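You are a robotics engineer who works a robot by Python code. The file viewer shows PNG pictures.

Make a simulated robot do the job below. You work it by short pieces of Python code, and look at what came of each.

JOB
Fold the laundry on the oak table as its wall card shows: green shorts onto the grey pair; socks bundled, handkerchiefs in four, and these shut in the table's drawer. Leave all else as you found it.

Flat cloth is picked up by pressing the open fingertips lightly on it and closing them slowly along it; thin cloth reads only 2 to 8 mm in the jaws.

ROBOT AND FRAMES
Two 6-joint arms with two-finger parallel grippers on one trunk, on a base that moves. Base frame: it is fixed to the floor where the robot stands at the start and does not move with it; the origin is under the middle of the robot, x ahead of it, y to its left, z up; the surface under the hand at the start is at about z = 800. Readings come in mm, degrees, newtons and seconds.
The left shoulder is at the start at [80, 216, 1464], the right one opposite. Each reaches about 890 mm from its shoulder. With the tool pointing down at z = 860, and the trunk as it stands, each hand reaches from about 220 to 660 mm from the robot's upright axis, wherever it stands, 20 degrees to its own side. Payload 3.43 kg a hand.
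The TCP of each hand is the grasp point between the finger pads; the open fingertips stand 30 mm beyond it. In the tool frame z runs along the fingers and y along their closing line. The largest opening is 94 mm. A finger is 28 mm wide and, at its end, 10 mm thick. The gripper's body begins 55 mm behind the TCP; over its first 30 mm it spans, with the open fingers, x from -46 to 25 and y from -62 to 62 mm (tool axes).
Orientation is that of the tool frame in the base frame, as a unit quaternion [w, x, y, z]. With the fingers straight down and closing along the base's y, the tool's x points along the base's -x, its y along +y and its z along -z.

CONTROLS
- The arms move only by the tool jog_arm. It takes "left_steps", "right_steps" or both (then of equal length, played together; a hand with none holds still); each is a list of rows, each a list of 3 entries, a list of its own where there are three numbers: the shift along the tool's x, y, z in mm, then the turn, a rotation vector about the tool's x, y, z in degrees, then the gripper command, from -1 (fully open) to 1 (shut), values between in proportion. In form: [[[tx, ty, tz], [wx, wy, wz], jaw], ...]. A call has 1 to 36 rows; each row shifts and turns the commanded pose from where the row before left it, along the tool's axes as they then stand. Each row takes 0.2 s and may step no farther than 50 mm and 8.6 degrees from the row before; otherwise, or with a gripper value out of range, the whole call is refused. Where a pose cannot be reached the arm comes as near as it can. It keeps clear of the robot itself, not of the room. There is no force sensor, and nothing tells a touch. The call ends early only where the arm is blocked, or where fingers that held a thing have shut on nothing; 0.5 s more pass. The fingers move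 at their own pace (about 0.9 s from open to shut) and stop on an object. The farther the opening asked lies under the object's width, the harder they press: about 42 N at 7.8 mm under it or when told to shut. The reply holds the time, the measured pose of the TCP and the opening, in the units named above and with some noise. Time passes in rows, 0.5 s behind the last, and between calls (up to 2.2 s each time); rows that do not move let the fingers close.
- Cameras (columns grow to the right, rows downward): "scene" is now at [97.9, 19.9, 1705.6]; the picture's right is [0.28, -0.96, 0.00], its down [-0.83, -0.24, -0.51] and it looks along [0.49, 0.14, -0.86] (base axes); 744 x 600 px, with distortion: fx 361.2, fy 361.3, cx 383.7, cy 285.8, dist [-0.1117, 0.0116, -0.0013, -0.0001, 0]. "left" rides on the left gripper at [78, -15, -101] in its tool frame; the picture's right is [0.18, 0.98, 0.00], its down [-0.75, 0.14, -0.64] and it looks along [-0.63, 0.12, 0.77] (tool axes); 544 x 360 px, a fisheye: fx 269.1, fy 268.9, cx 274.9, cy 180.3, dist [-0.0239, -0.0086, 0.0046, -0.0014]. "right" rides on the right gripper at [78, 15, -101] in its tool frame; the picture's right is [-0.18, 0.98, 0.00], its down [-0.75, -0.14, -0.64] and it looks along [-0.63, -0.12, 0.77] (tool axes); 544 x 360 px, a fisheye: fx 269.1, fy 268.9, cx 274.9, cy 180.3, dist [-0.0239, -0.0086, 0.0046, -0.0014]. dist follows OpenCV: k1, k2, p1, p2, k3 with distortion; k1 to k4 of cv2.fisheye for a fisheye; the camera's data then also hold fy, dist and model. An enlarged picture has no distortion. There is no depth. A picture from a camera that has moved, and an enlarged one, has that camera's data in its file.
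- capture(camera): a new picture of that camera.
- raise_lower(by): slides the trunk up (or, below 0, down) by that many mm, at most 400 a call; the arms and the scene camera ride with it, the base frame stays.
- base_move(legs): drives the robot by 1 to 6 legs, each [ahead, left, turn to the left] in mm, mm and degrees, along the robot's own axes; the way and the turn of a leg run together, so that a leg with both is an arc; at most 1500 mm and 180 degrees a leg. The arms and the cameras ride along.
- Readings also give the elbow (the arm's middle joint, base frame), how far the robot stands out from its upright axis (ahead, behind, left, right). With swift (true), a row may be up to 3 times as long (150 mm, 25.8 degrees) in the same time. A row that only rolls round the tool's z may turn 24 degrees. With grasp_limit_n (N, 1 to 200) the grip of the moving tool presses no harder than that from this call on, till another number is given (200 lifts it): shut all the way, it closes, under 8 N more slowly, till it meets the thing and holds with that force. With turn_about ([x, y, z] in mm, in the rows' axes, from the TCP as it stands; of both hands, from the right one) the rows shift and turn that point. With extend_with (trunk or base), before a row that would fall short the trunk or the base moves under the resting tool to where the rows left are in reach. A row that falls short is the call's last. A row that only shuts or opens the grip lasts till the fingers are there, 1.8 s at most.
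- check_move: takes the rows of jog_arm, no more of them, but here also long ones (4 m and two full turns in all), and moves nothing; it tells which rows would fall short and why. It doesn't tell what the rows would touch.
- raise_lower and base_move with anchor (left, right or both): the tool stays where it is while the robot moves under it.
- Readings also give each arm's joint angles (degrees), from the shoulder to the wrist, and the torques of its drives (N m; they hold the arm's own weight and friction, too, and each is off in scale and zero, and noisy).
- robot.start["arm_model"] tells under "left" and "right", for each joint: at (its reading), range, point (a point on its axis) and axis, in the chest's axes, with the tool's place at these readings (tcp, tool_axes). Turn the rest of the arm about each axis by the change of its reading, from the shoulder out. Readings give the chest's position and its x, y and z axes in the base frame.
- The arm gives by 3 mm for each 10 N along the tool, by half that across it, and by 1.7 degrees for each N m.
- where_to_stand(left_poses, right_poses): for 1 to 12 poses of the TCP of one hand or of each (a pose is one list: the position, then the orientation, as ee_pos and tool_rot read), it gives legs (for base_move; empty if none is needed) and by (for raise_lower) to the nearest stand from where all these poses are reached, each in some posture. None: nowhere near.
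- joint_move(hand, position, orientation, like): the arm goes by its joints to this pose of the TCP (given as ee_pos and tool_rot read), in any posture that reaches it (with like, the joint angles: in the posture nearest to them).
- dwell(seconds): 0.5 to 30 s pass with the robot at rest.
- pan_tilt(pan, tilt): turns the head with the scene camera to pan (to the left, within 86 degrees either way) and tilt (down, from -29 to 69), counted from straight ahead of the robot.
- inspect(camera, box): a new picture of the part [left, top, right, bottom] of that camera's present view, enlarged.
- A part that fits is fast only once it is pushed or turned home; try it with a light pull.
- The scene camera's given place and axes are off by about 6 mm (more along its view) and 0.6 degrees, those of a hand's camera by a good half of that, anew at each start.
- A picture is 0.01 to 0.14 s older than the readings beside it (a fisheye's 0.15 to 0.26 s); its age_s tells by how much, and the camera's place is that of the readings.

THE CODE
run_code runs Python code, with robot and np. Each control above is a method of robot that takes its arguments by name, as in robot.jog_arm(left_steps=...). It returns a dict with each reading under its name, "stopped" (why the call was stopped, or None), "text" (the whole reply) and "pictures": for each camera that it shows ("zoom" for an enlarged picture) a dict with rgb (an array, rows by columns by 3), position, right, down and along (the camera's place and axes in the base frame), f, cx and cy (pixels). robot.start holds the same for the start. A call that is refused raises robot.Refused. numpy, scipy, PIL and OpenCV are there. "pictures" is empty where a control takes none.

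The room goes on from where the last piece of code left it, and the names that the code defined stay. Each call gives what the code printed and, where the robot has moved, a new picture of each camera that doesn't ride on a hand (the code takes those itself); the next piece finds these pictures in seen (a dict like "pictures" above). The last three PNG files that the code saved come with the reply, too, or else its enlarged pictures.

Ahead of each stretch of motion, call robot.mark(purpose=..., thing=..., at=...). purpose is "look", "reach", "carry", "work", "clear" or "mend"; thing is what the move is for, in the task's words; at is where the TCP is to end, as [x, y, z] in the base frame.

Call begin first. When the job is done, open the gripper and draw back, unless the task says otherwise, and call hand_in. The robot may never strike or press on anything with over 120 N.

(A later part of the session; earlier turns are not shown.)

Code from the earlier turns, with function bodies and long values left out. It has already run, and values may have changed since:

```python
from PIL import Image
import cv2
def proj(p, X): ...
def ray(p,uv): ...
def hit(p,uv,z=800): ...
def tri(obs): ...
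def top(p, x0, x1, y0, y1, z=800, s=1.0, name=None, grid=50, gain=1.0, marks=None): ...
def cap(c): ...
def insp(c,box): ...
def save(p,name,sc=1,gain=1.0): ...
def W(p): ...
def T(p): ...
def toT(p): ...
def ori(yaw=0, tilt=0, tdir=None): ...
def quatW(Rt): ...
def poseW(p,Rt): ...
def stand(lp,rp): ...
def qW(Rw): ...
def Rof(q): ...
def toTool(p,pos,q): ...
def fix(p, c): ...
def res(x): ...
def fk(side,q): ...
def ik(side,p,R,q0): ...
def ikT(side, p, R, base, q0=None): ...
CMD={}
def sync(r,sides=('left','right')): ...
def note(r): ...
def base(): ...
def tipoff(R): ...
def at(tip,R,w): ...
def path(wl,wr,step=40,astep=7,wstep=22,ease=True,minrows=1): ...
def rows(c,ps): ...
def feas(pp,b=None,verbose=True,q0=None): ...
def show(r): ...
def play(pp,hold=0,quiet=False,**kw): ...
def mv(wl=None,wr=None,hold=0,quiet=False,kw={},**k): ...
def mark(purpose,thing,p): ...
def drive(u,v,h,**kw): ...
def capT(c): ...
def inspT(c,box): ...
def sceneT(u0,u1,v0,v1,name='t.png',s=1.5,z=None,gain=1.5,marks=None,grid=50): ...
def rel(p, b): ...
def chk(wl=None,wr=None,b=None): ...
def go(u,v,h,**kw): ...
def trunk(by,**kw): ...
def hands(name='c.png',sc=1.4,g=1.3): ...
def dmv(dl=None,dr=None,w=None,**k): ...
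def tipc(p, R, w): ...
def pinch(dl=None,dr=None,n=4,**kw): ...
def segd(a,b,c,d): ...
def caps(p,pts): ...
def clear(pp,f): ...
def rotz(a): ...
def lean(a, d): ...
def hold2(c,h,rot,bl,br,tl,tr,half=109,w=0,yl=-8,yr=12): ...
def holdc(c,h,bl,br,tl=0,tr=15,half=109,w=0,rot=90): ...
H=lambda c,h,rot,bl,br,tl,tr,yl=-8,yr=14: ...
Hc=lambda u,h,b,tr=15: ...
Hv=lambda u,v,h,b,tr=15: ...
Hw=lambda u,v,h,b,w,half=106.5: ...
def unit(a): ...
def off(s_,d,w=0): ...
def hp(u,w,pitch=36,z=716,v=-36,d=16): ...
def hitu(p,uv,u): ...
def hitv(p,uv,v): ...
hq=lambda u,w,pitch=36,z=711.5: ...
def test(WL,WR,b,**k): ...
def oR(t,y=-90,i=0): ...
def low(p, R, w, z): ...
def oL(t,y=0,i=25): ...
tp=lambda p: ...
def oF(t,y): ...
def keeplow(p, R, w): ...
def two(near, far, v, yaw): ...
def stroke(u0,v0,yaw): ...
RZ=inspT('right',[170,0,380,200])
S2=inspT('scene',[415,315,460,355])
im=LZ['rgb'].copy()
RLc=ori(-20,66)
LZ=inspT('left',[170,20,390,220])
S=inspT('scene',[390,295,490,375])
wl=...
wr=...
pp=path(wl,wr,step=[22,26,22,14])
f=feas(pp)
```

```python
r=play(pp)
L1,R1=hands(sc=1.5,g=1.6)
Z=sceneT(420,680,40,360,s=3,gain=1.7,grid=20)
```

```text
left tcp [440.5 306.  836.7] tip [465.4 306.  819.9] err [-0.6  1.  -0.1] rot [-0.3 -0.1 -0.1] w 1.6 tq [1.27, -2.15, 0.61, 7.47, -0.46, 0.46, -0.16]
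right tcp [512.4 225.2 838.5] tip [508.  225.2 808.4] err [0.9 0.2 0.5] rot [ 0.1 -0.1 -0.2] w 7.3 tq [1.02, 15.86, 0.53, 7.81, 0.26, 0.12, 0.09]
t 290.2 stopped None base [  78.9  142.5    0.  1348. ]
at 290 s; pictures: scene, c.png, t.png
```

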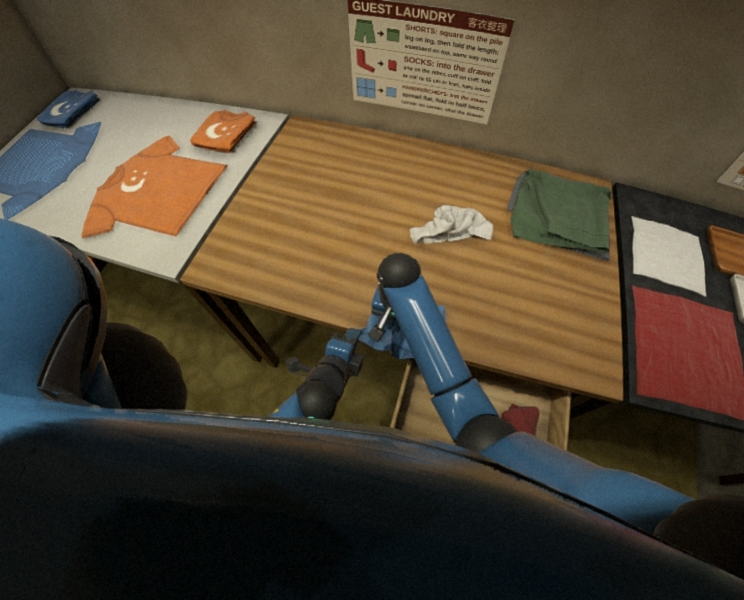

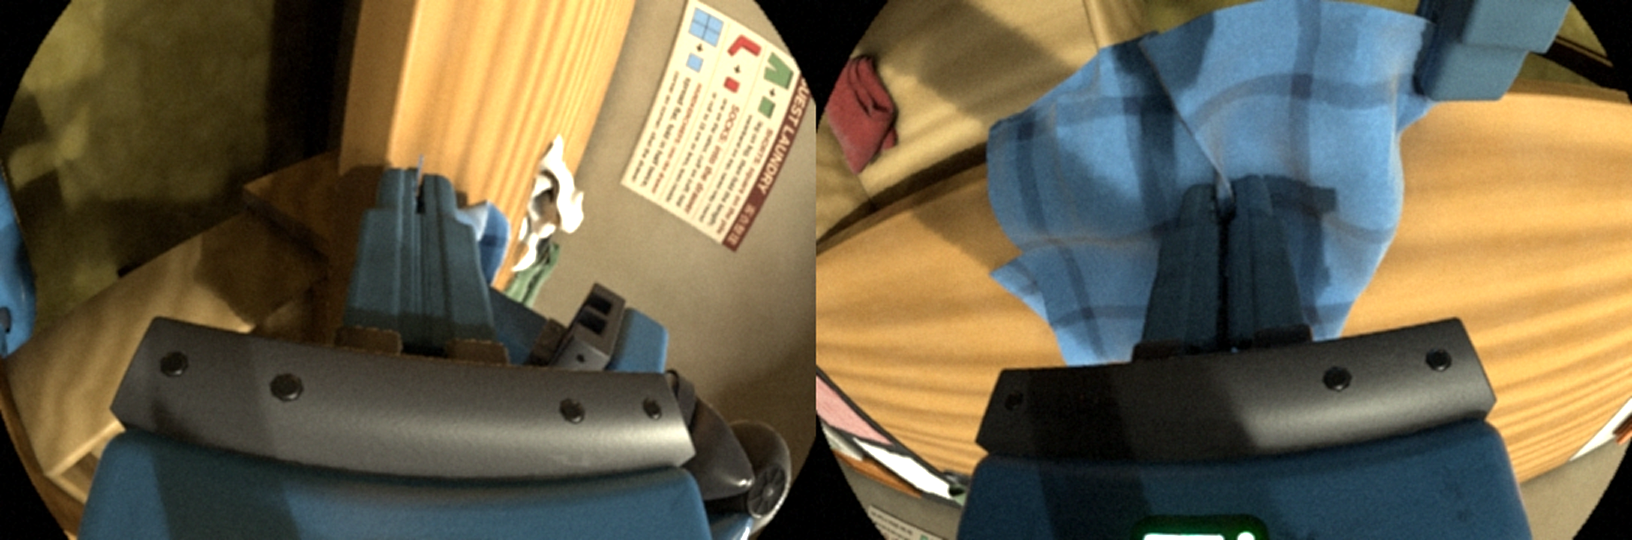

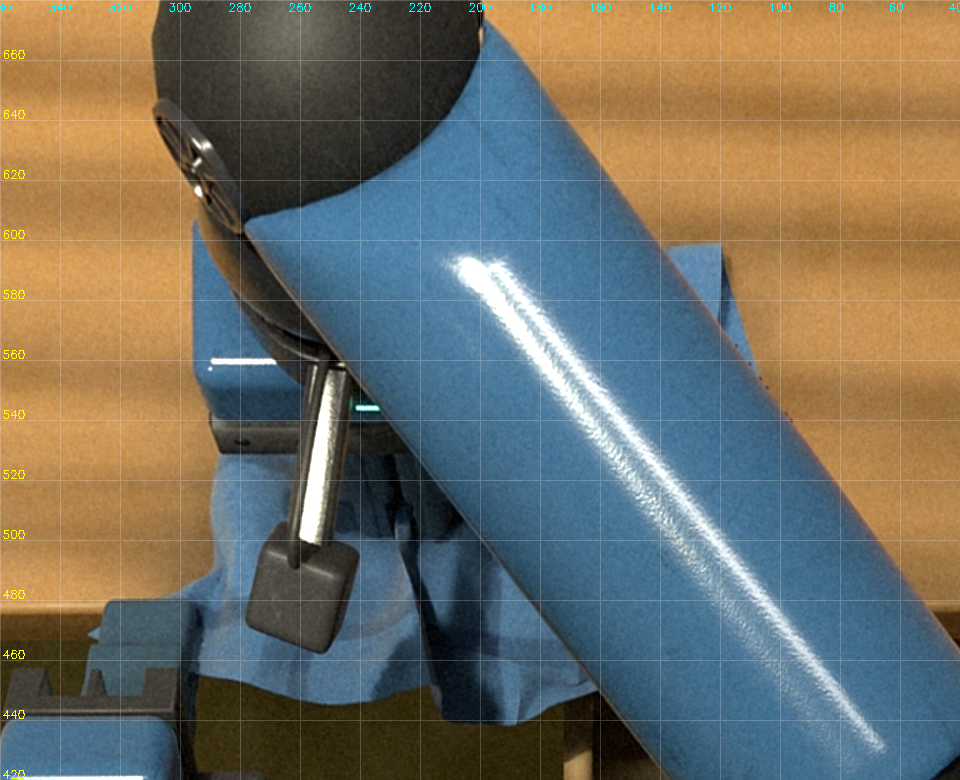

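```python
c=CMD['right']; Rd=ori(0,0)
wr=[tipc((512,225,802.5),Rd,4),tipc((512,223,802.5),Rd,44),tipc((508,215,830),lean(4,0)@ori(5,0),44),tipc((465,160,858),lean(30,0)@ori(55,0),42),tipc((425,132,826),ori(90,56,0),40)]
pp=path(None,wr,step=[8,8,22,30,26],wstep=12); pp2={'right':pp['right'],'left':[CMD['left']]*len(pp['right'])}; f=feas(pp2); clear(pp2,f)
if f['right'][1].max()<1.5: r=play(pp)
RZ=inspT('right',[170,20,390,220]); save(RZ,'r.png',1.6,1.8)
Z=sceneT(400,660,40,360,s=3,gain=1.7,grid=20)
```

```text
right 21 err 0.0 bad [] qmin [ -71.  -22.   84.  -55. -104.  -13.] qmax [-40.  17. 119.   0. -74.  40.] dq 7.1 elbz 984 camz 899
left 21 err 0.0 bad [] qmin [-25. -36. 118. -38. -35. -42.] qmax [-25. -36. 118. -38. -35. -42.] dq 0.0 elbz 1034 camz 893
clearance [21, 21, 21, 22, 25, 41, 35, 25, 18, 14, 15, 19, 27, 38, 45, 49, 55, 64, 67, 73, 77] (3, 3)
left tcp [440.6 305.9 836.7] tip [465.5 305.9 819.9] err [-0.5  0.9 -0.1] rot [-0.1 -0.1 -0. ] w 1.6 tq [1.62, -2.64, 0.63, 7.85, -0.37, 0.59, -0.23]
right tcp [420.6 142.1 868.1] tip [445.4 142.1 851.3] err [20.4 10.1 25.3] rot [  9.4  10.  -10.4] w 41.3 tq [1.0, 4.99, 0.42, 7.97, -0.43, 0.48, 0.02]
t 300.1 stopped None base [  78.8  142.8    0.  1348. ]
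at 300 s; pictures: scene, r.png, t.png
```

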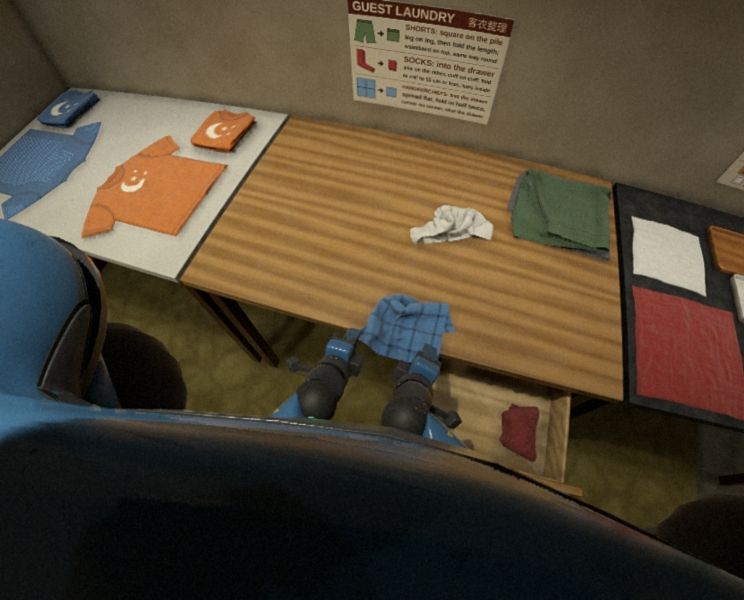

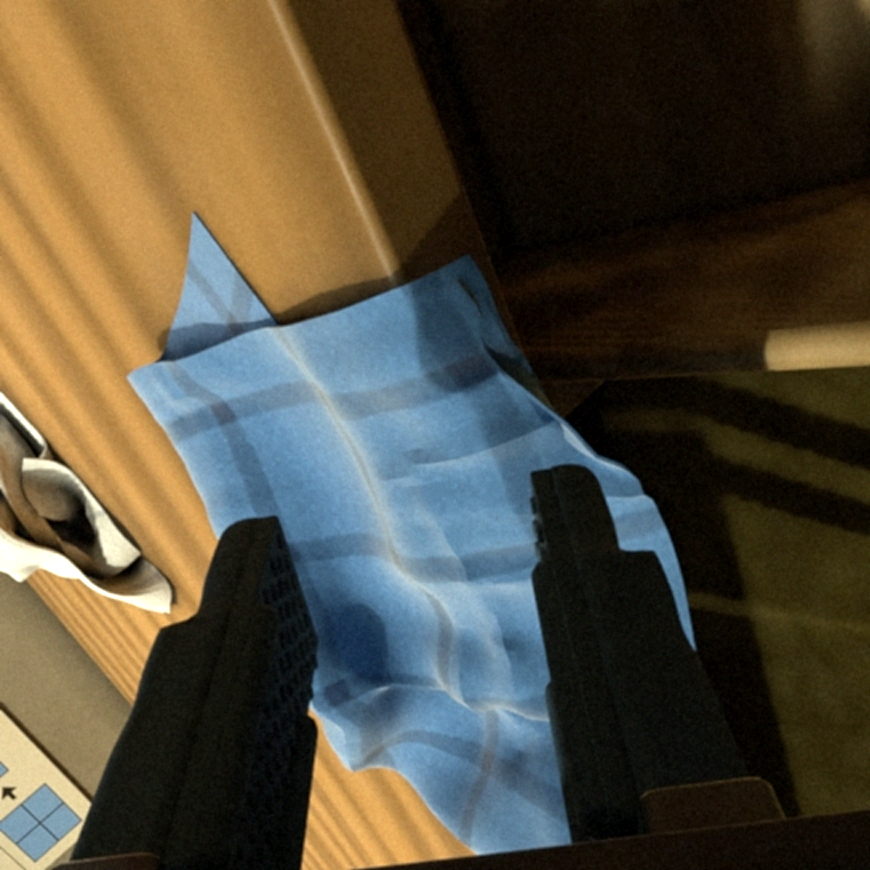

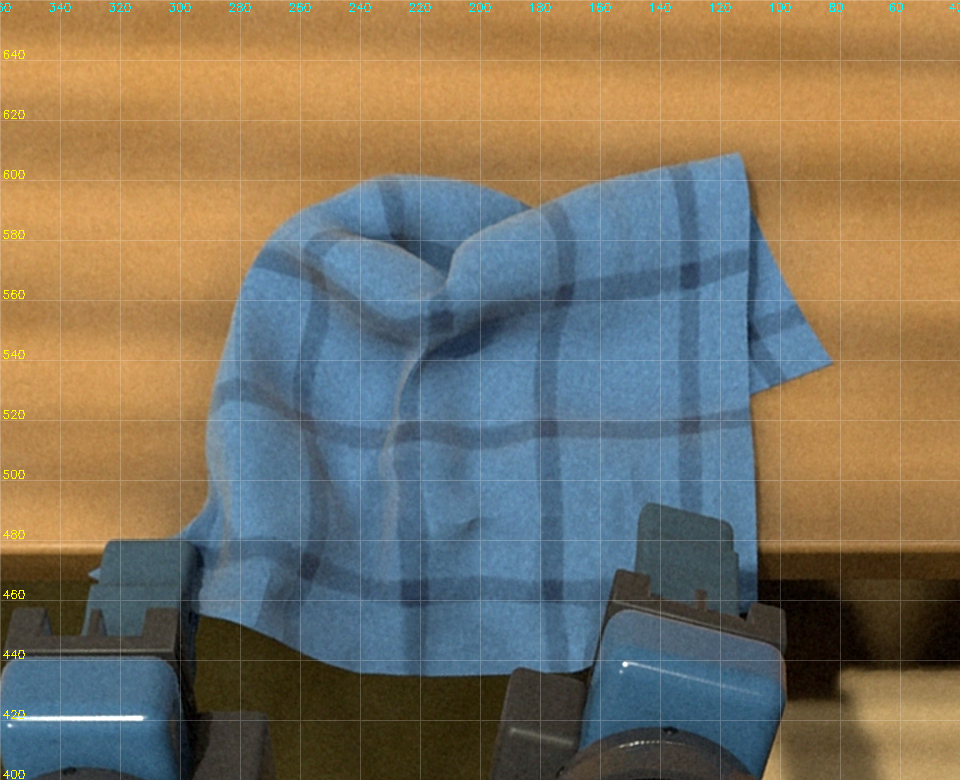

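```python
print(r['text'])
print([np.round(hit(RZ,np.array([px])/1.6,z)[0],1) for px in ((470,256),(500,365),(560,420)) for z in (802,810)])
```

```text
clock: 300.1
left_ee_pos: [359.1, 398.4, 836.7]
left_tool_rot: [0.293, 0.548, 0.692, 0.368]
left_gripper_width: 1.6
left_joint angles: [-25.0, -36.4, 0.0, 118.0, -38.3, -34.2, -42.2]
left_joint torques: [1.62, -2.64, 0.63, 7.85, -0.37, 0.59, -0.23]
left_elbow: [-109.0, 423.0, 1035.0]
right_ee_pos: [377.0, 234.4, 868.1]
right_tool_rot: [0.322, -0.643, 0.66, -0.217]
right_gripper_width: 41.3
right_joint angles: [-62.6, -16.6, 0.0, 117.1, -41.3, -80.5, -13.0]
right_joint torques: [1.0, 4.99, 0.42, 7.97, -0.43, 0.48, 0.02]
right_elbow: [154.0, -101.0, 990.0]
right hand out of reach, approached as far as the arm can: row 19 (row 19: the arm would meet the robot's body; short by 13.0 mm and 7.0 degrees)
right joints allow a turn about the tool's z of: [180.0, -160.0]
trunk travel left (down, up): [-680.0, 160.0]
robot x, y, heading: [47.3, 153.2, 13.3]
stands out: [390.0, 380.0, 380.0, 360.0]
chest position: [44.1, 157.0, 1348.0]
chest axes: [[0.9735, 0.2286, -0.0001], [-0.2286, 0.9735, -0.0001], [0.0001, 0.0002, 1.0]]
head pan, tilt: [16.3, 59.3]
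[array([451.9, 106.8, 802. ]), array([443.1, 104.4, 810. ]), array([454.8, 128.2, 802. ]), array([445.8, 124.4, 810. ]), array([444. , 140.8, 802. ]), array([435.7, 136.1, 810. ])]
at 300 s; pictures: none, as the robot has not moved
```

```python
sync(r,['right'])
def play(pp,hold=0,quiet=False,**kw):
    N=len(next(iter(pp.values())))
    pp={s_:list(v)+[v[-1]]*hold for s_,v in pp.items()}; N+=hold
    k=int(np.ceil(N/36)); cuts=np.linspace(0,N,k+1).round().astype(int)
    for a,b in zip(cuts[:-1],cuts[1:]):
        args={s_+'_steps':rows(CMD[s_],v[a:b]) for s_,v in pp.items()}
        t=robot.check_move(**args)['text']
        if 'every row is in reach' not in t: print(t); raise RuntimeError('check_move')
        r=robot.jog_arm(**args,**kw); note(r)
        for s_,v in pp.items(): CMD[s_]=list(v[b-1])
        if r['stopped'] or 'out of reach' in r['text']:
            print('STOPPED',r['text']); show(r); sync(r,list(pp)); return r
    if not quiet: show(r)
    return r
Rc=ori(90,44,0)
wr=[keeplow((431,121,815),Rc,36),keeplow((434,121,796),Rc,36),keeplow((467,121,801),Rc,36)]
pp=path(None,wr,step=14); f=feas(pp)
r=play(pp)
RZ=inspT('right',[170,20,390,220]); save(RZ,'r.png',1.6,1.8)
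```

```text
right 7 err 0.0 bad [] qmin [-61. -20. 112. -40. -79. -34.] qmax [-51. -17. 118. -35. -68. -17.] dq 7.6 elbz 991 camz 903
left tcp [440.7 305.9 836.6] tip [465.6 305.9 819.8] err [-0.4  0.9 -0.2] rot [-0.1 -0.1 -0. ] w 1.6 tq [2.18, -2.82, 0.21, 7.8, -0.33, 0.6, -0.23]
right tcp [460.  120.6 835. ] tip [480.8 120.6 813.4] err [ 0.9 -0.4 -0.1] rot [ 0.3  0.2 -0.1] w 37.5 tq [1.05, 5.83, 0.44, 7.83, -0.31, 0.64, 0.09]
t 301.9 stopped None base [  78.9  142.8    0.  1348. ]
at 302 s; pictures: scene, r.png
```

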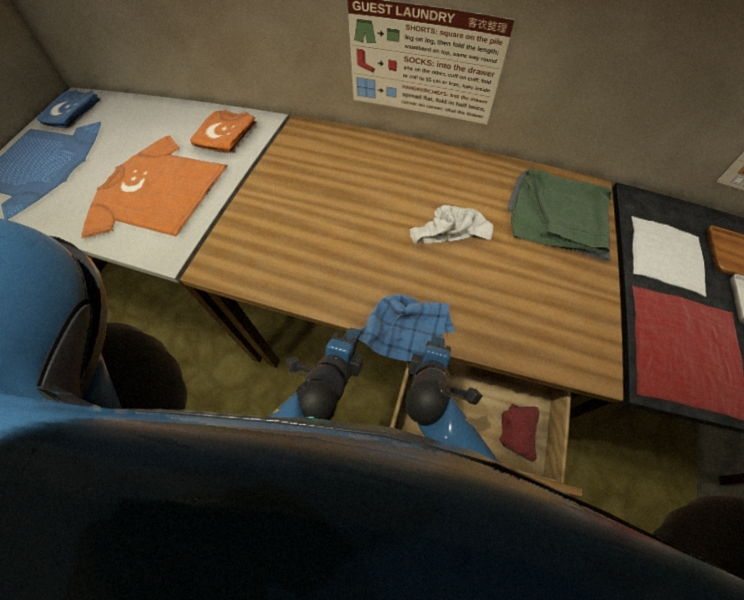

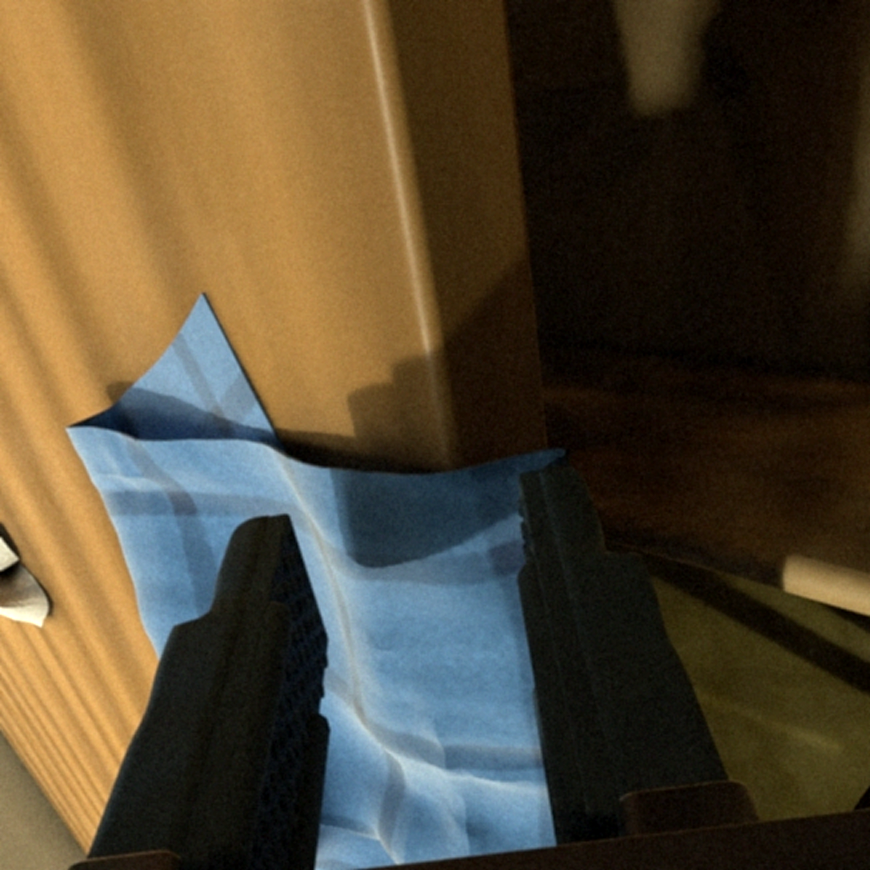

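```python
for z in (770,780,790,800):
    print(z,[np.round(hit(RZ,np.array([px])/1.6,z)[0],1) for px in ((565,452),(445,470),(330,467))])
print(RZ['position'])
RZ2=inspT('right',[270,95,350,175]); save(RZ2,'r.png',1.6,3.0)
S=inspT('scene',[385,320,465,390]); save(S,'s.png',1.2,2.0)
```

```text
770 [array([480.5, 120.5, 770. ]), array([516.2, 131.8, 770. ]), array([561.4, 140. , 770. ])]
780 [array([472.7, 114.4, 780. ]), array([505.7, 124.8, 780. ]), array([547.3, 132.4, 780. ])]
790 [array([464.9, 108.2, 790. ]), array([495.1, 117.8, 790. ]), array([533.2, 124.7, 790. ])]
800 [array([457.1, 102.1, 800. ]), array([484.5, 110.8, 800. ]), array([519.2, 117.1, 800. ])]
[379.44075309  41.17000275 899.44439192]
at 302 s; pictures: r.png, s.png
```

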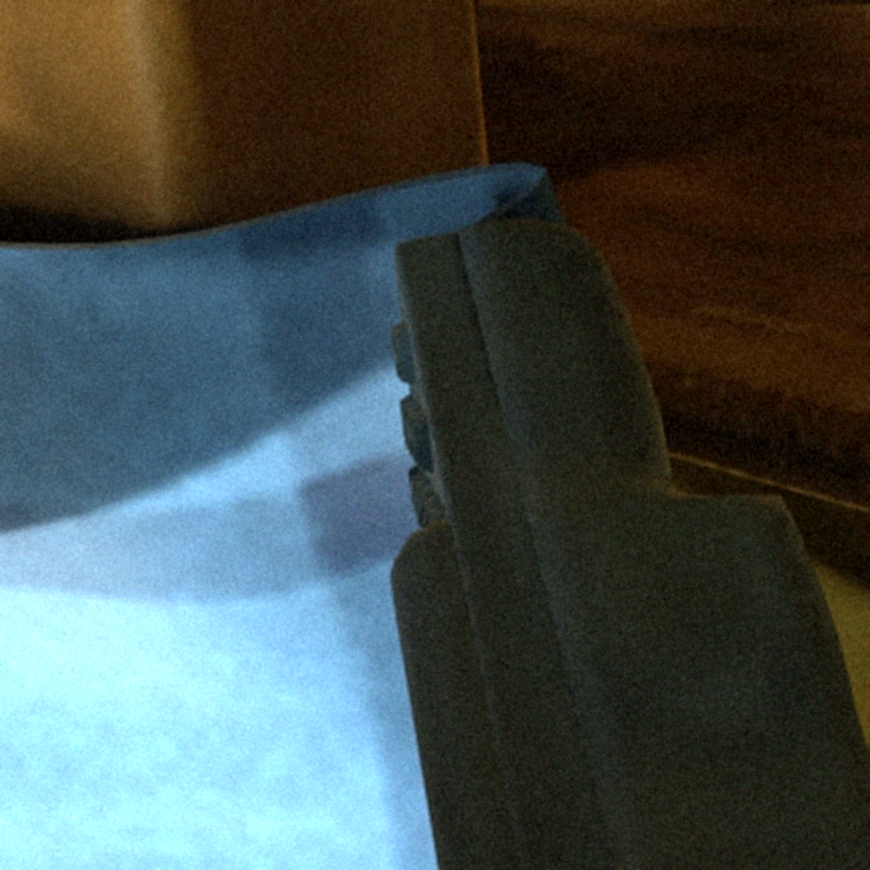

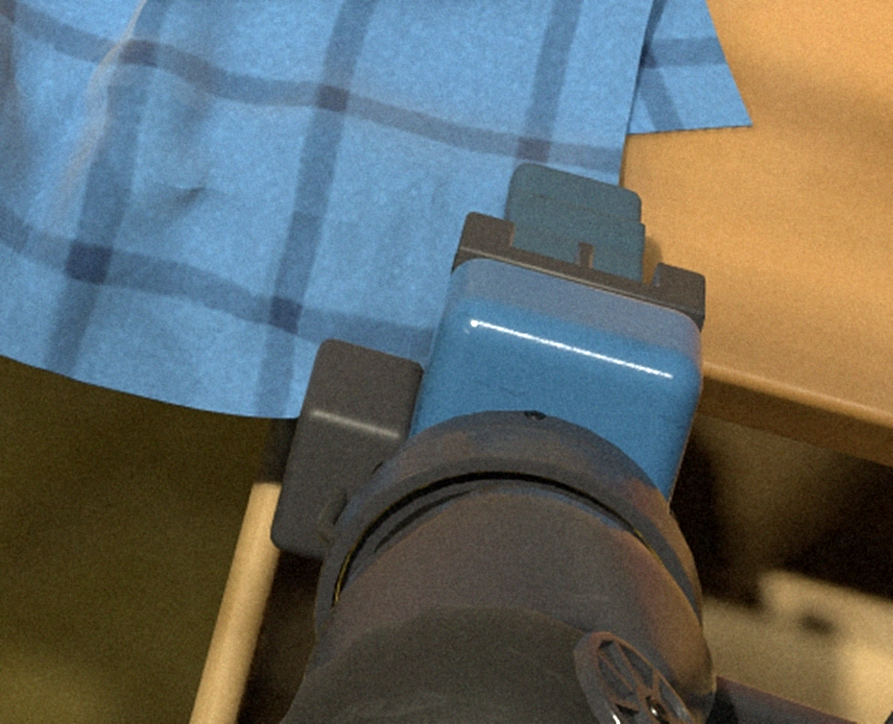

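```python
Rc=rotz(24)@ori(90,64,0)
wr=[keeplow((445,117,800),rotz(10)@ori(90,50,0),40),keeplow((436,110,772),Rc,44)]
pp=path(None,wr,step=16); f=feas(pp)
r=play(pp)
RZ=inspT('right',[170,20,390,220]); save(RZ,'r.png',1.6,2.2)
S=inspT('scene',[385,320,465,390]); save(S,'s.png',1.2,2.0)
```

```text
right 6 err 0.0 bad [] qmin [-53. -31. 105. -62. -65. -34.] qmax [-47. -19. 114. -36. -24. -19.] dq 10.9 elbz 994 camz 849
left tcp [440.5 305.8 836.7] tip [465.3 305.8 819.9] err [-0.7  0.8 -0.1] rot [-0.1 -0.1 -0. ] w 1.6 tq [1.63, -2.7, 0.66, 7.61, -0.39, 0.56, -0.24]
right tcp [419.8 103.2 804.5] tip [444.5 114.1 791.3] err [-0.3  0.2 -0.4] rot [ 0.  -0.3  0. ] w 43.5 tq [1.22, 1.32, 0.11, 8.11, -0.02, 0.37, -0.01]
t 303.6 stopped None base [  78.7  142.7    0.  1348. ]
at 304 s; pictures: scene, r.png, s.png
```

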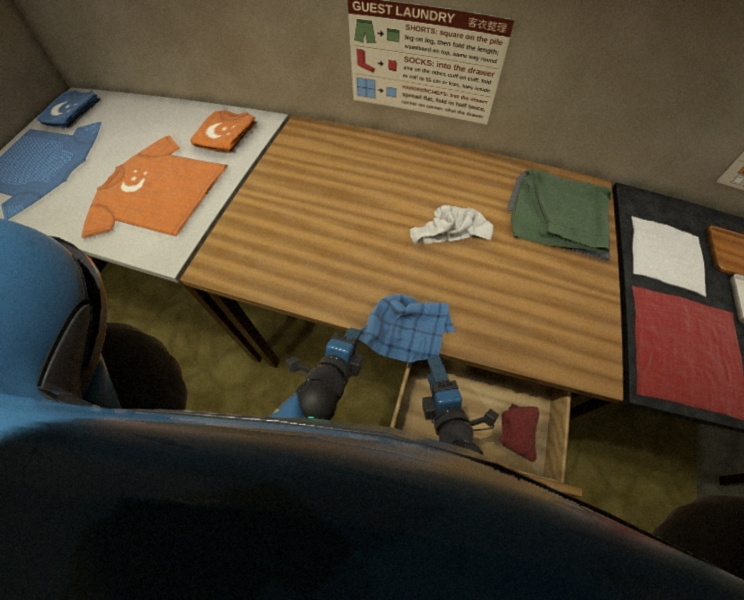

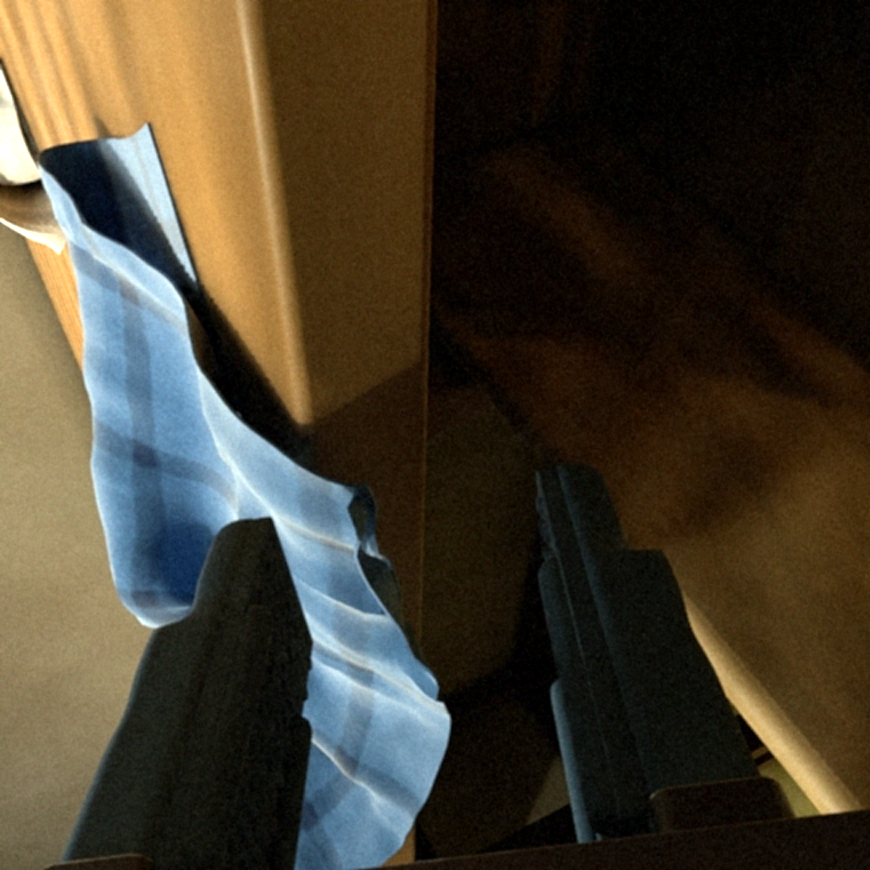

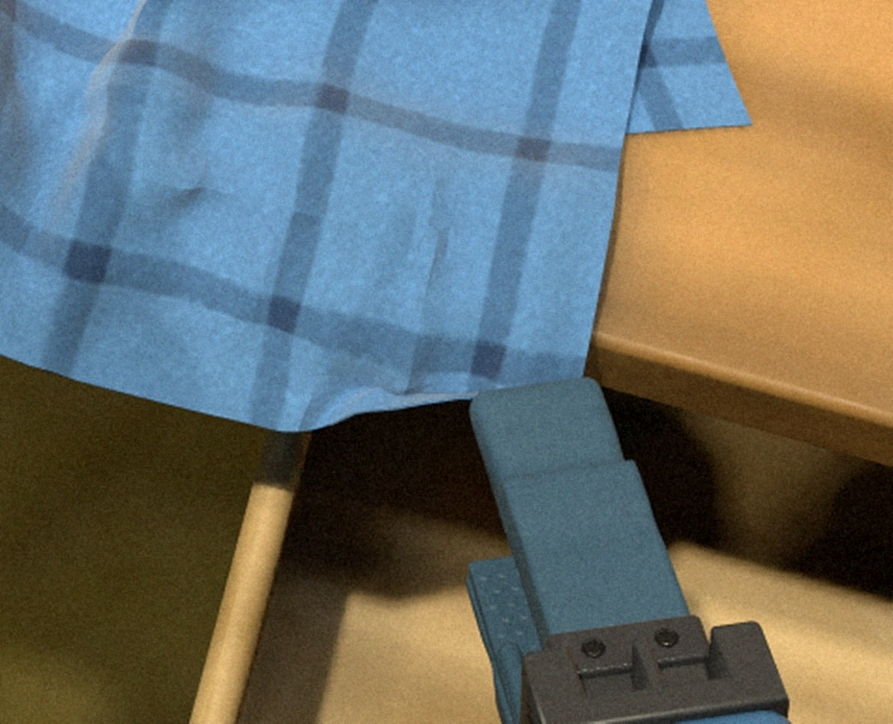

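```python
Rc=rotz(14)@ori(90,62,0)
wr=[keeplow((463,122,779),rotz(18)@ori(90,64,0),44),keeplow((469,124,795),Rc,40),keeplow((471,124,806),Rc,32),keeplow((476,124,811),Rc,24),keeplow((474,124,811),Rc,10),keeplow((472,124,811),Rc,0)]
pp=path(None,wr,step=[16,12,10,6,6,6],wstep=10); f=feas(pp)
r=play(pp,hold=1)
RZ=inspT('right',[170,20,390,220]); save(RZ,'r.png',1.6,2.2)
S=inspT('scene',[385,320,465,390]); save(S,'s.png',1.2,2.0)
```

```text
right 9 err 0.0 bad [] qmin [-53. -30. 104. -62. -41. -25.] qmax [-48. -25. 109. -54. -26. -19.] dq 5.5 elbz 1004 camz 850
left tcp [440.4 305.7 836.7] tip [465.3 305.7 819.9] err [-0.7  0.7 -0.1] rot [-0.1 -0.1 -0. ] w 1.6 tq [1.77, -2.66, 0.43, 7.7, -0.39, 0.56, -0.22]
right tcp [446.2 117.1 824.8] tip [471.9 123.5 810.7] err [-0.1 -0.5 -0.3] rot [0.  0.1 0.2] w 1.6 tq [1.32, 2.78, 0.1, 7.57, -0.37, 0.5, 0.05]
t 305.6 stopped None base [  78.6  142.5    0.  1348. ]
at 306 s; pictures: scene, r.png, s.png
```

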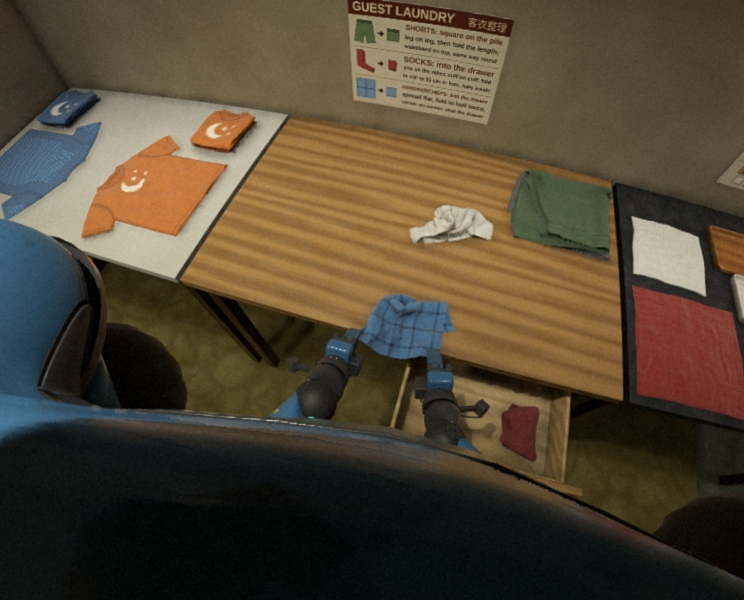

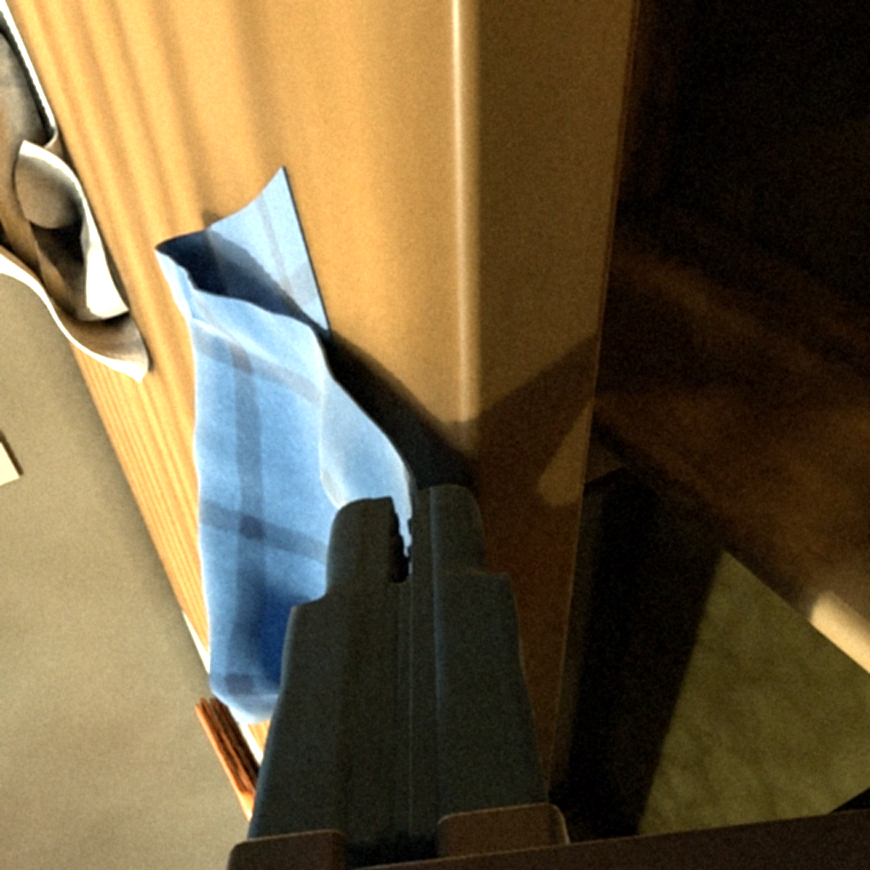

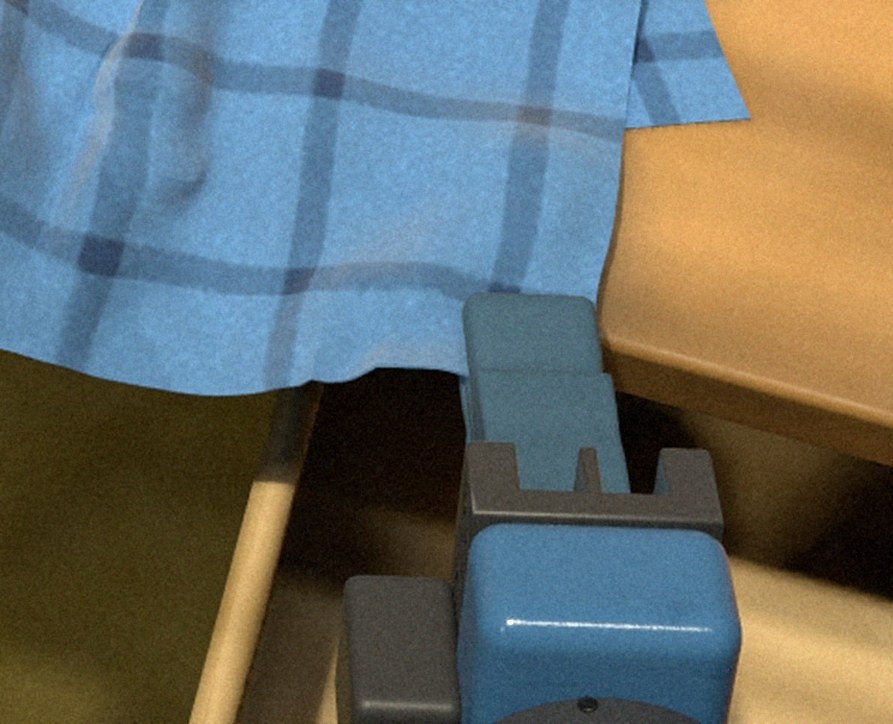

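```python
mark('mend',"blue handkerchief: spread it again",(400,140,1000))
trunk(92)
def oRR(t,y=0): return rotz(y)@ori(90,t,0)
wl=[tipc((455,275,985),oF(54,0),0),tipc((440,245,1045),oF(52,0),0),tipc((410,238,1020),oF(41,0),0),tipc((400,238,978),oF(33,0),0)]
wr=[tipc((458,85,983),oRR(56,8),0),tipc((440,50,1045),oRR(52,5),0),tipc((410,41,1020),oRR(41,5),0),tipc((400,40,978),oRR(33,5),0)]
pp=path(wl,wr,step=28); f=feas(pp); clear(pp,f)
r=play(pp)
L1,R1=hands(sc=1.5,g=1.8)
S=inspT('scene',[340,300,540,420]); save(S,'s.png',1.4,2.4)
```

```text
left tcp [441.2 306.2 928.6] tip [466.1 307.4 911.9] err [0. 0. 0.] rot [0. 0. 0.] w 1.6 tq [1.45, -3.47, 0.56, 7.83, -0.24, 0.48, -0.27]
right tcp [446.6 117.3 917. ] tip [472.3 123.5 902.9] err [0. 0. 0.] rot [0. 0. 0.] w 1.6 tq [1.31, 2.26, 0.26, 8.4, -0.21, 0.46, 0.01]
t 307.3 stopped None base [  79.   142.6    0.  1439.9]
left 10 err 0.0 bad [] qmin [-51. -37. 120. -38. -86. -46.] qmax [-26. -30. 143. -23. -37. -42.] dq 8.4 elbz 1107 camz 996
right 10 err 0.0 bad [] qmin [-52. -34. 111. -53. -81. -55.] qmax [-42. -27. 145. -19. -43. -24.] dq 6.9 elbz 1100 camz 979
clearance [116, 115, 115, 114, 114, 112, 111, 110, 109, 109] (1, 1)
left tcp [ 382.7  237.8 1003.3] tip [399.1 237.8 978.1] err [-0.9 -0.2  0.1] rot [ 0.2  0.2 -0.3] w 1.6 tq [1.79, -1.0, 0.46, 7.27, -0.42, 0.28, -0.16]
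right tcp [ 383.5   38.2 1002.7] tip [399.7  39.7 977.5] err [-0.3 -0.3 -0.5] rot [ 0.2 -0.4 -0.3] w 1.6 tq [0.46, 0.43, -0.02, 8.02, -0.12, 0.65, 0.05]
t 309.9 stopped None base [  78.5  142.6    0.  1439.9]
at 312 s; pictures: scene, c.png, s.png
```

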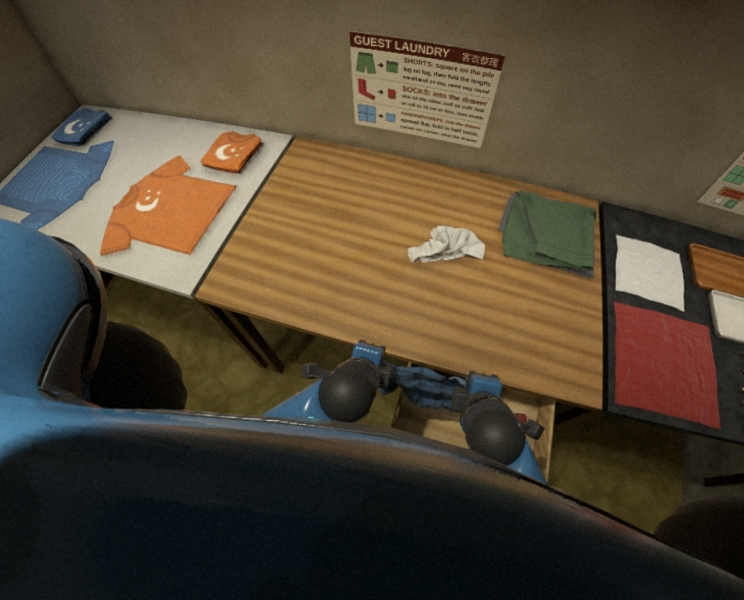

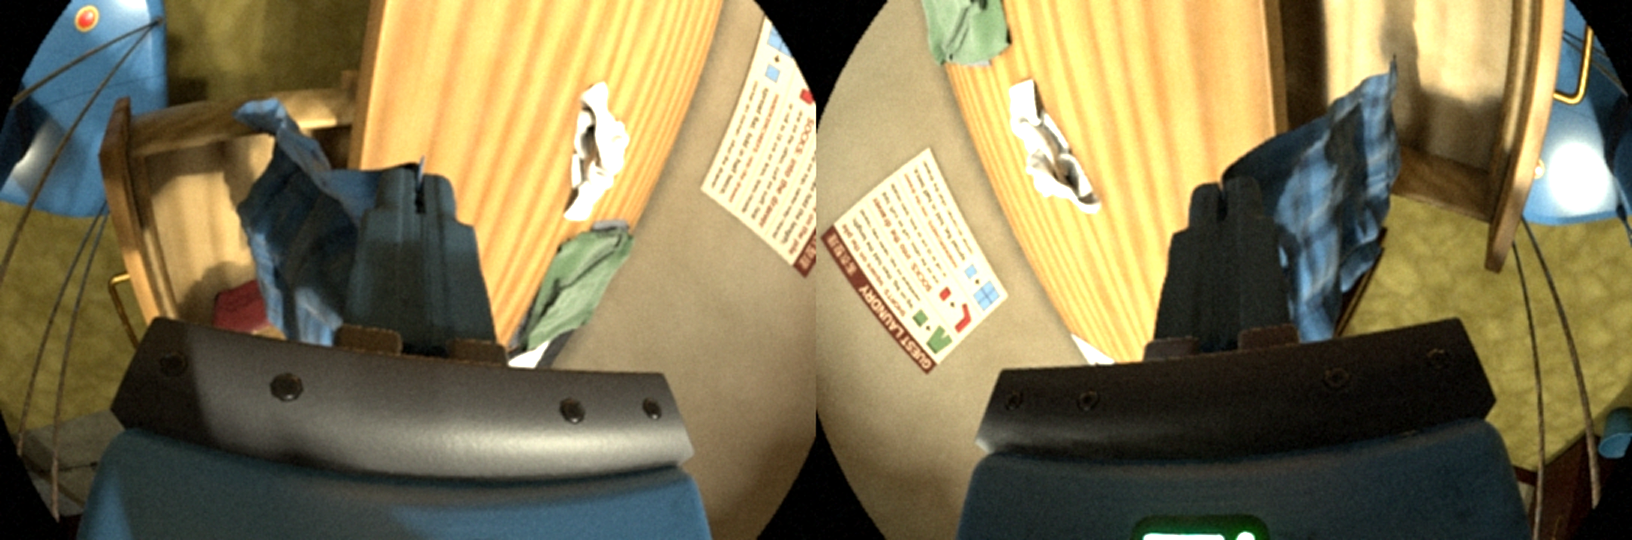

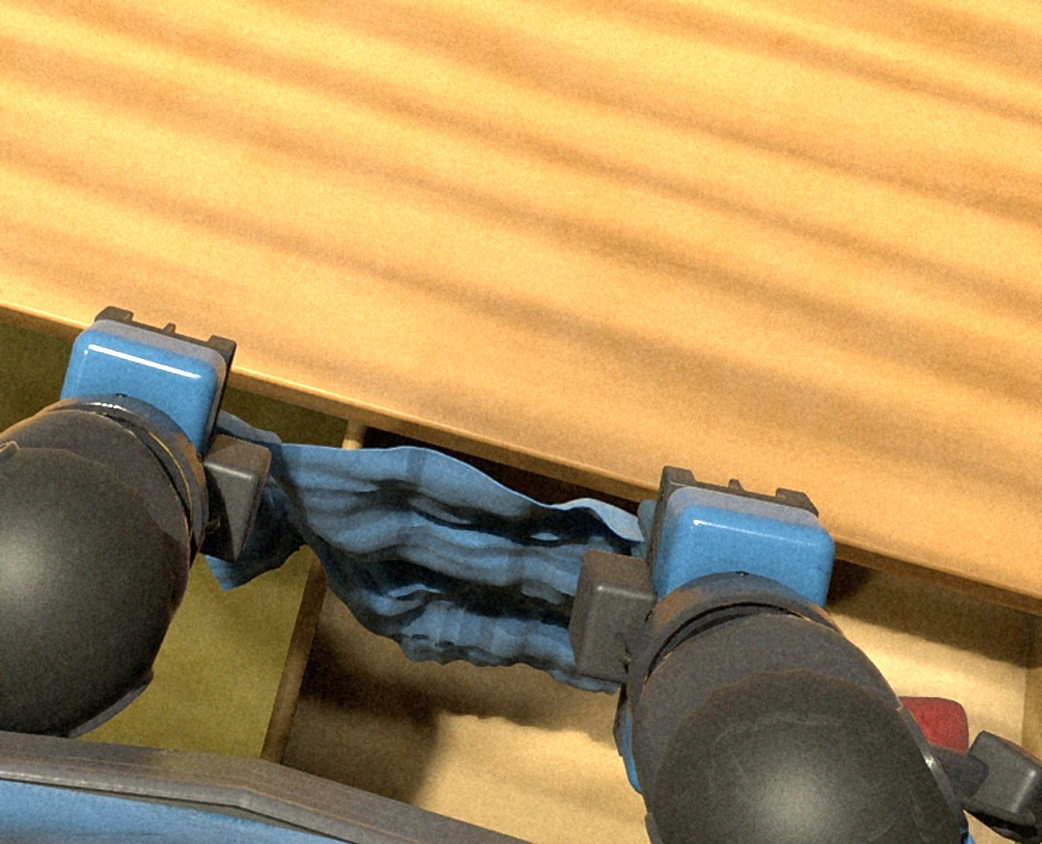

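```python
prof=[(470,930,30),(560,872,22),(630,834,16),(672,819,13)]
wl=[tipc((u,241,z),oF(t,0),0) for u,z,t in prof]
wr=[tipc((u,37,z),oRR(t,5),0) for u,z,t in prof]
pp=path(wl,wr,step=[26,26,22,18]); f=feas(pp); clear(pp,f)
r=play(pp)
Z=sceneT(420,760,-30,310,s=2.8,gain=1.7,grid=20)
L1,R1=hands(sc=1.5,g=1.5)
```

```text
left 15 err 0.0 bad [] qmin [-44. -28.  64. -22. -84. -75.] qmax [-14.  21. 137.  -3. -72. -49.] dq 6.2 elbz 1076 camz 947
right 15 err 0.0 bad [] qmin [-39. -31.  65. -18. -80. -82.] qmax [-13.  20. 138.  -2. -72. -57.] dq 6.2 elbz 1076 camz 947
clearance [110, 112, 113, 114, 113, 112, 112, 111, 111, 110, 110, 109, 109, 108, 108] (1, 1)
left tcp [663.6 240.3 848.3] tip [670.4 240.3 819.1] err [-1.6 -0.7  0.1] rot [0.3 0.1 0.1] w 1.6 tq [1.35, 13.62, 0.71, 7.02, -0.1, 0.01, -0.1]
right tcp [664.9  35.7 849.4] tip [671.6  36.3 820.2] err [-0.4 -0.7  1.2] rot [ 0.  -0.3  0.1] w 1.6 tq [1.22, 16.92, 0.19, 7.84, 0.2, 0.36, 0.07]
t 316.0 stopped None base [  78.3  142.6    0.  1439.9]
at 316 s; pictures: scene, t.png, c.png
```

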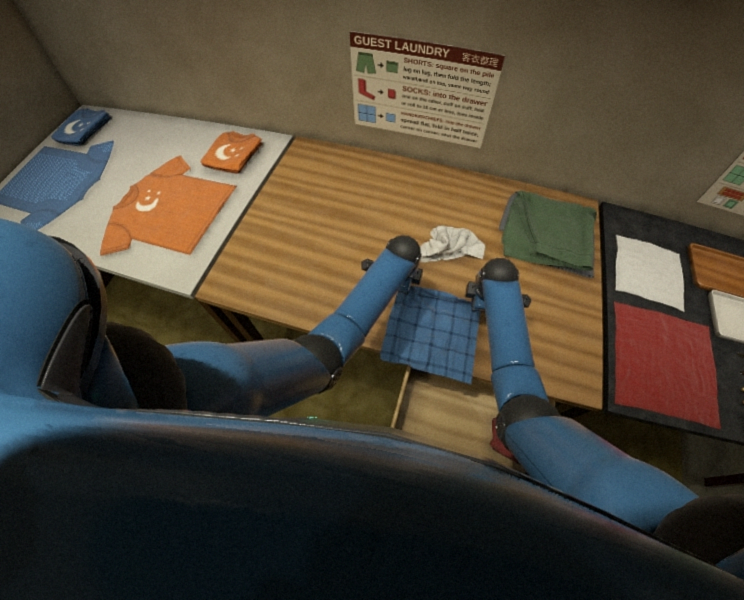

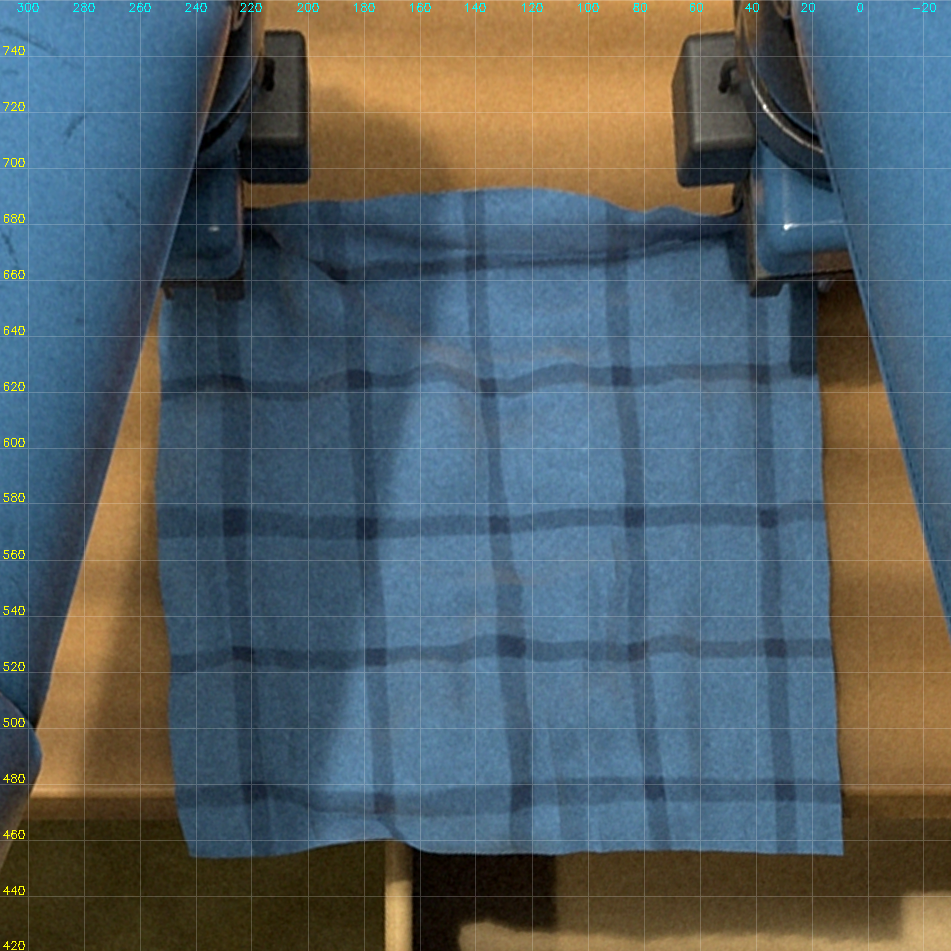

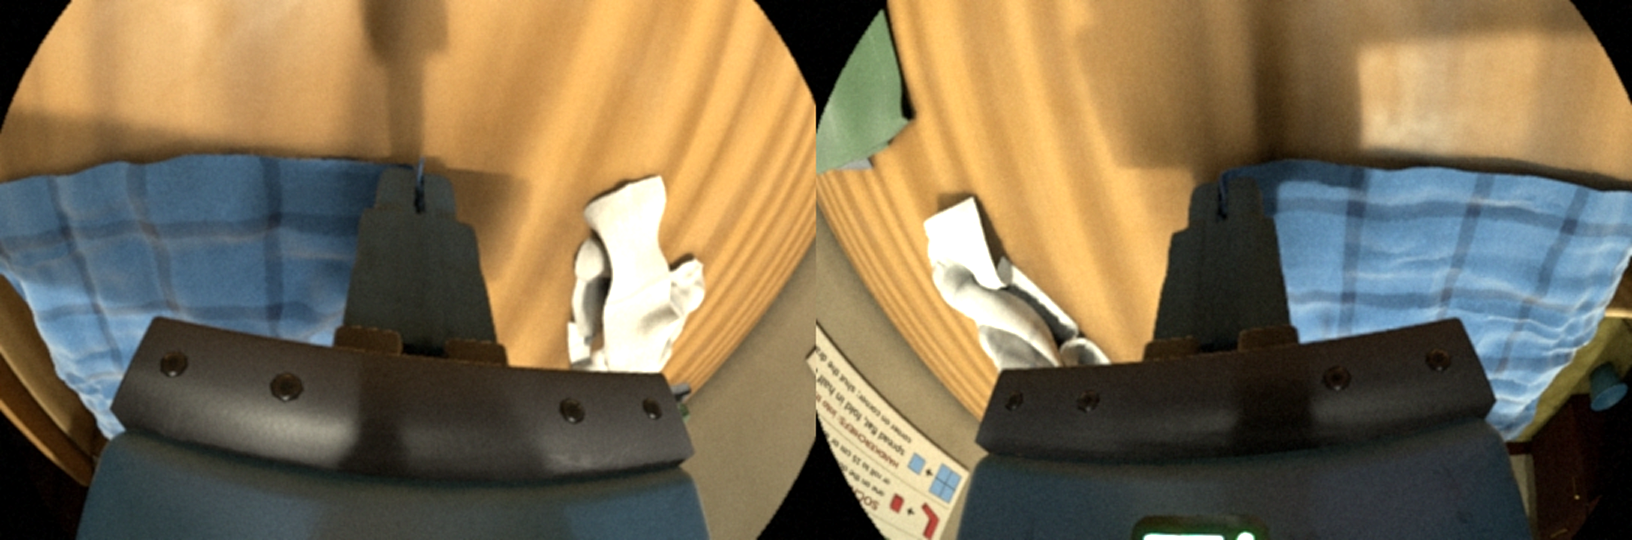

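```python
WL1=inspT('left',[370,100,490,270]); WR1=inspT('right',[55,120,210,260])
r=mv([tipc((690,241,807),oF(12,0),0)],[tipc((689,37,807),oRR(12,5),0)],step=10,quiet=True)
mark('work',"blue handkerchief: first fold",(475,124,832))
prof=[(666,835,15),(635,865,22),(590,883,32),(546,867,42),(515,840,50),(503,826,53)]
dv=[2,5,8,12,14.5,15.5]
wl=[tipc((u,240.5-d,z),oF(t,0),0) for (u,z,t),d in zip(prof,dv)]
wr=[tipc((u,38-d,z),oRR(t,5),0) for (u,z,t),d in zip(prof,dv)]
r=mv(wl,wr,step=20)
Z=sceneT(420,660,-30,290,s=3,gain=1.7,grid=20)
L1,R1=hands(sc=1.5,g=1.5)
a=top(L1,440,620,150,290,z=802,s=4,gain=1.6,grid=20); b=top(R1,440,620,-30,110,z=802,s=4,gain=1.6,grid=20)
Image.fromarray(np.hstack([a,b])).save('s.png')
```

```text
left tcp [477.3 224.6 843.8] tip [501.3 224.6 825.7] err [-1.7 -0.4 -0.3] rot [ 0.3  0.2 -0.3] w 1.6 tq [1.89, 1.77, 0.36, 7.5, -0.45, 0.13, -0.23]
right tcp [478.8  20.1 843.8] tip [502.7  22.2 825.7] err [-0.3 -0.3 -0.3] rot [ 0.3 -0.1 -0.1] w 1.6 tq [0.9, 2.44, 0.18, 8.16, -0.05, 0.73, 0.06]
t 320.5 stopped None base [  78.8  142.6    0.  1440. ]
at 321 s; pictures: scene, t.png, c.png, s.png
```

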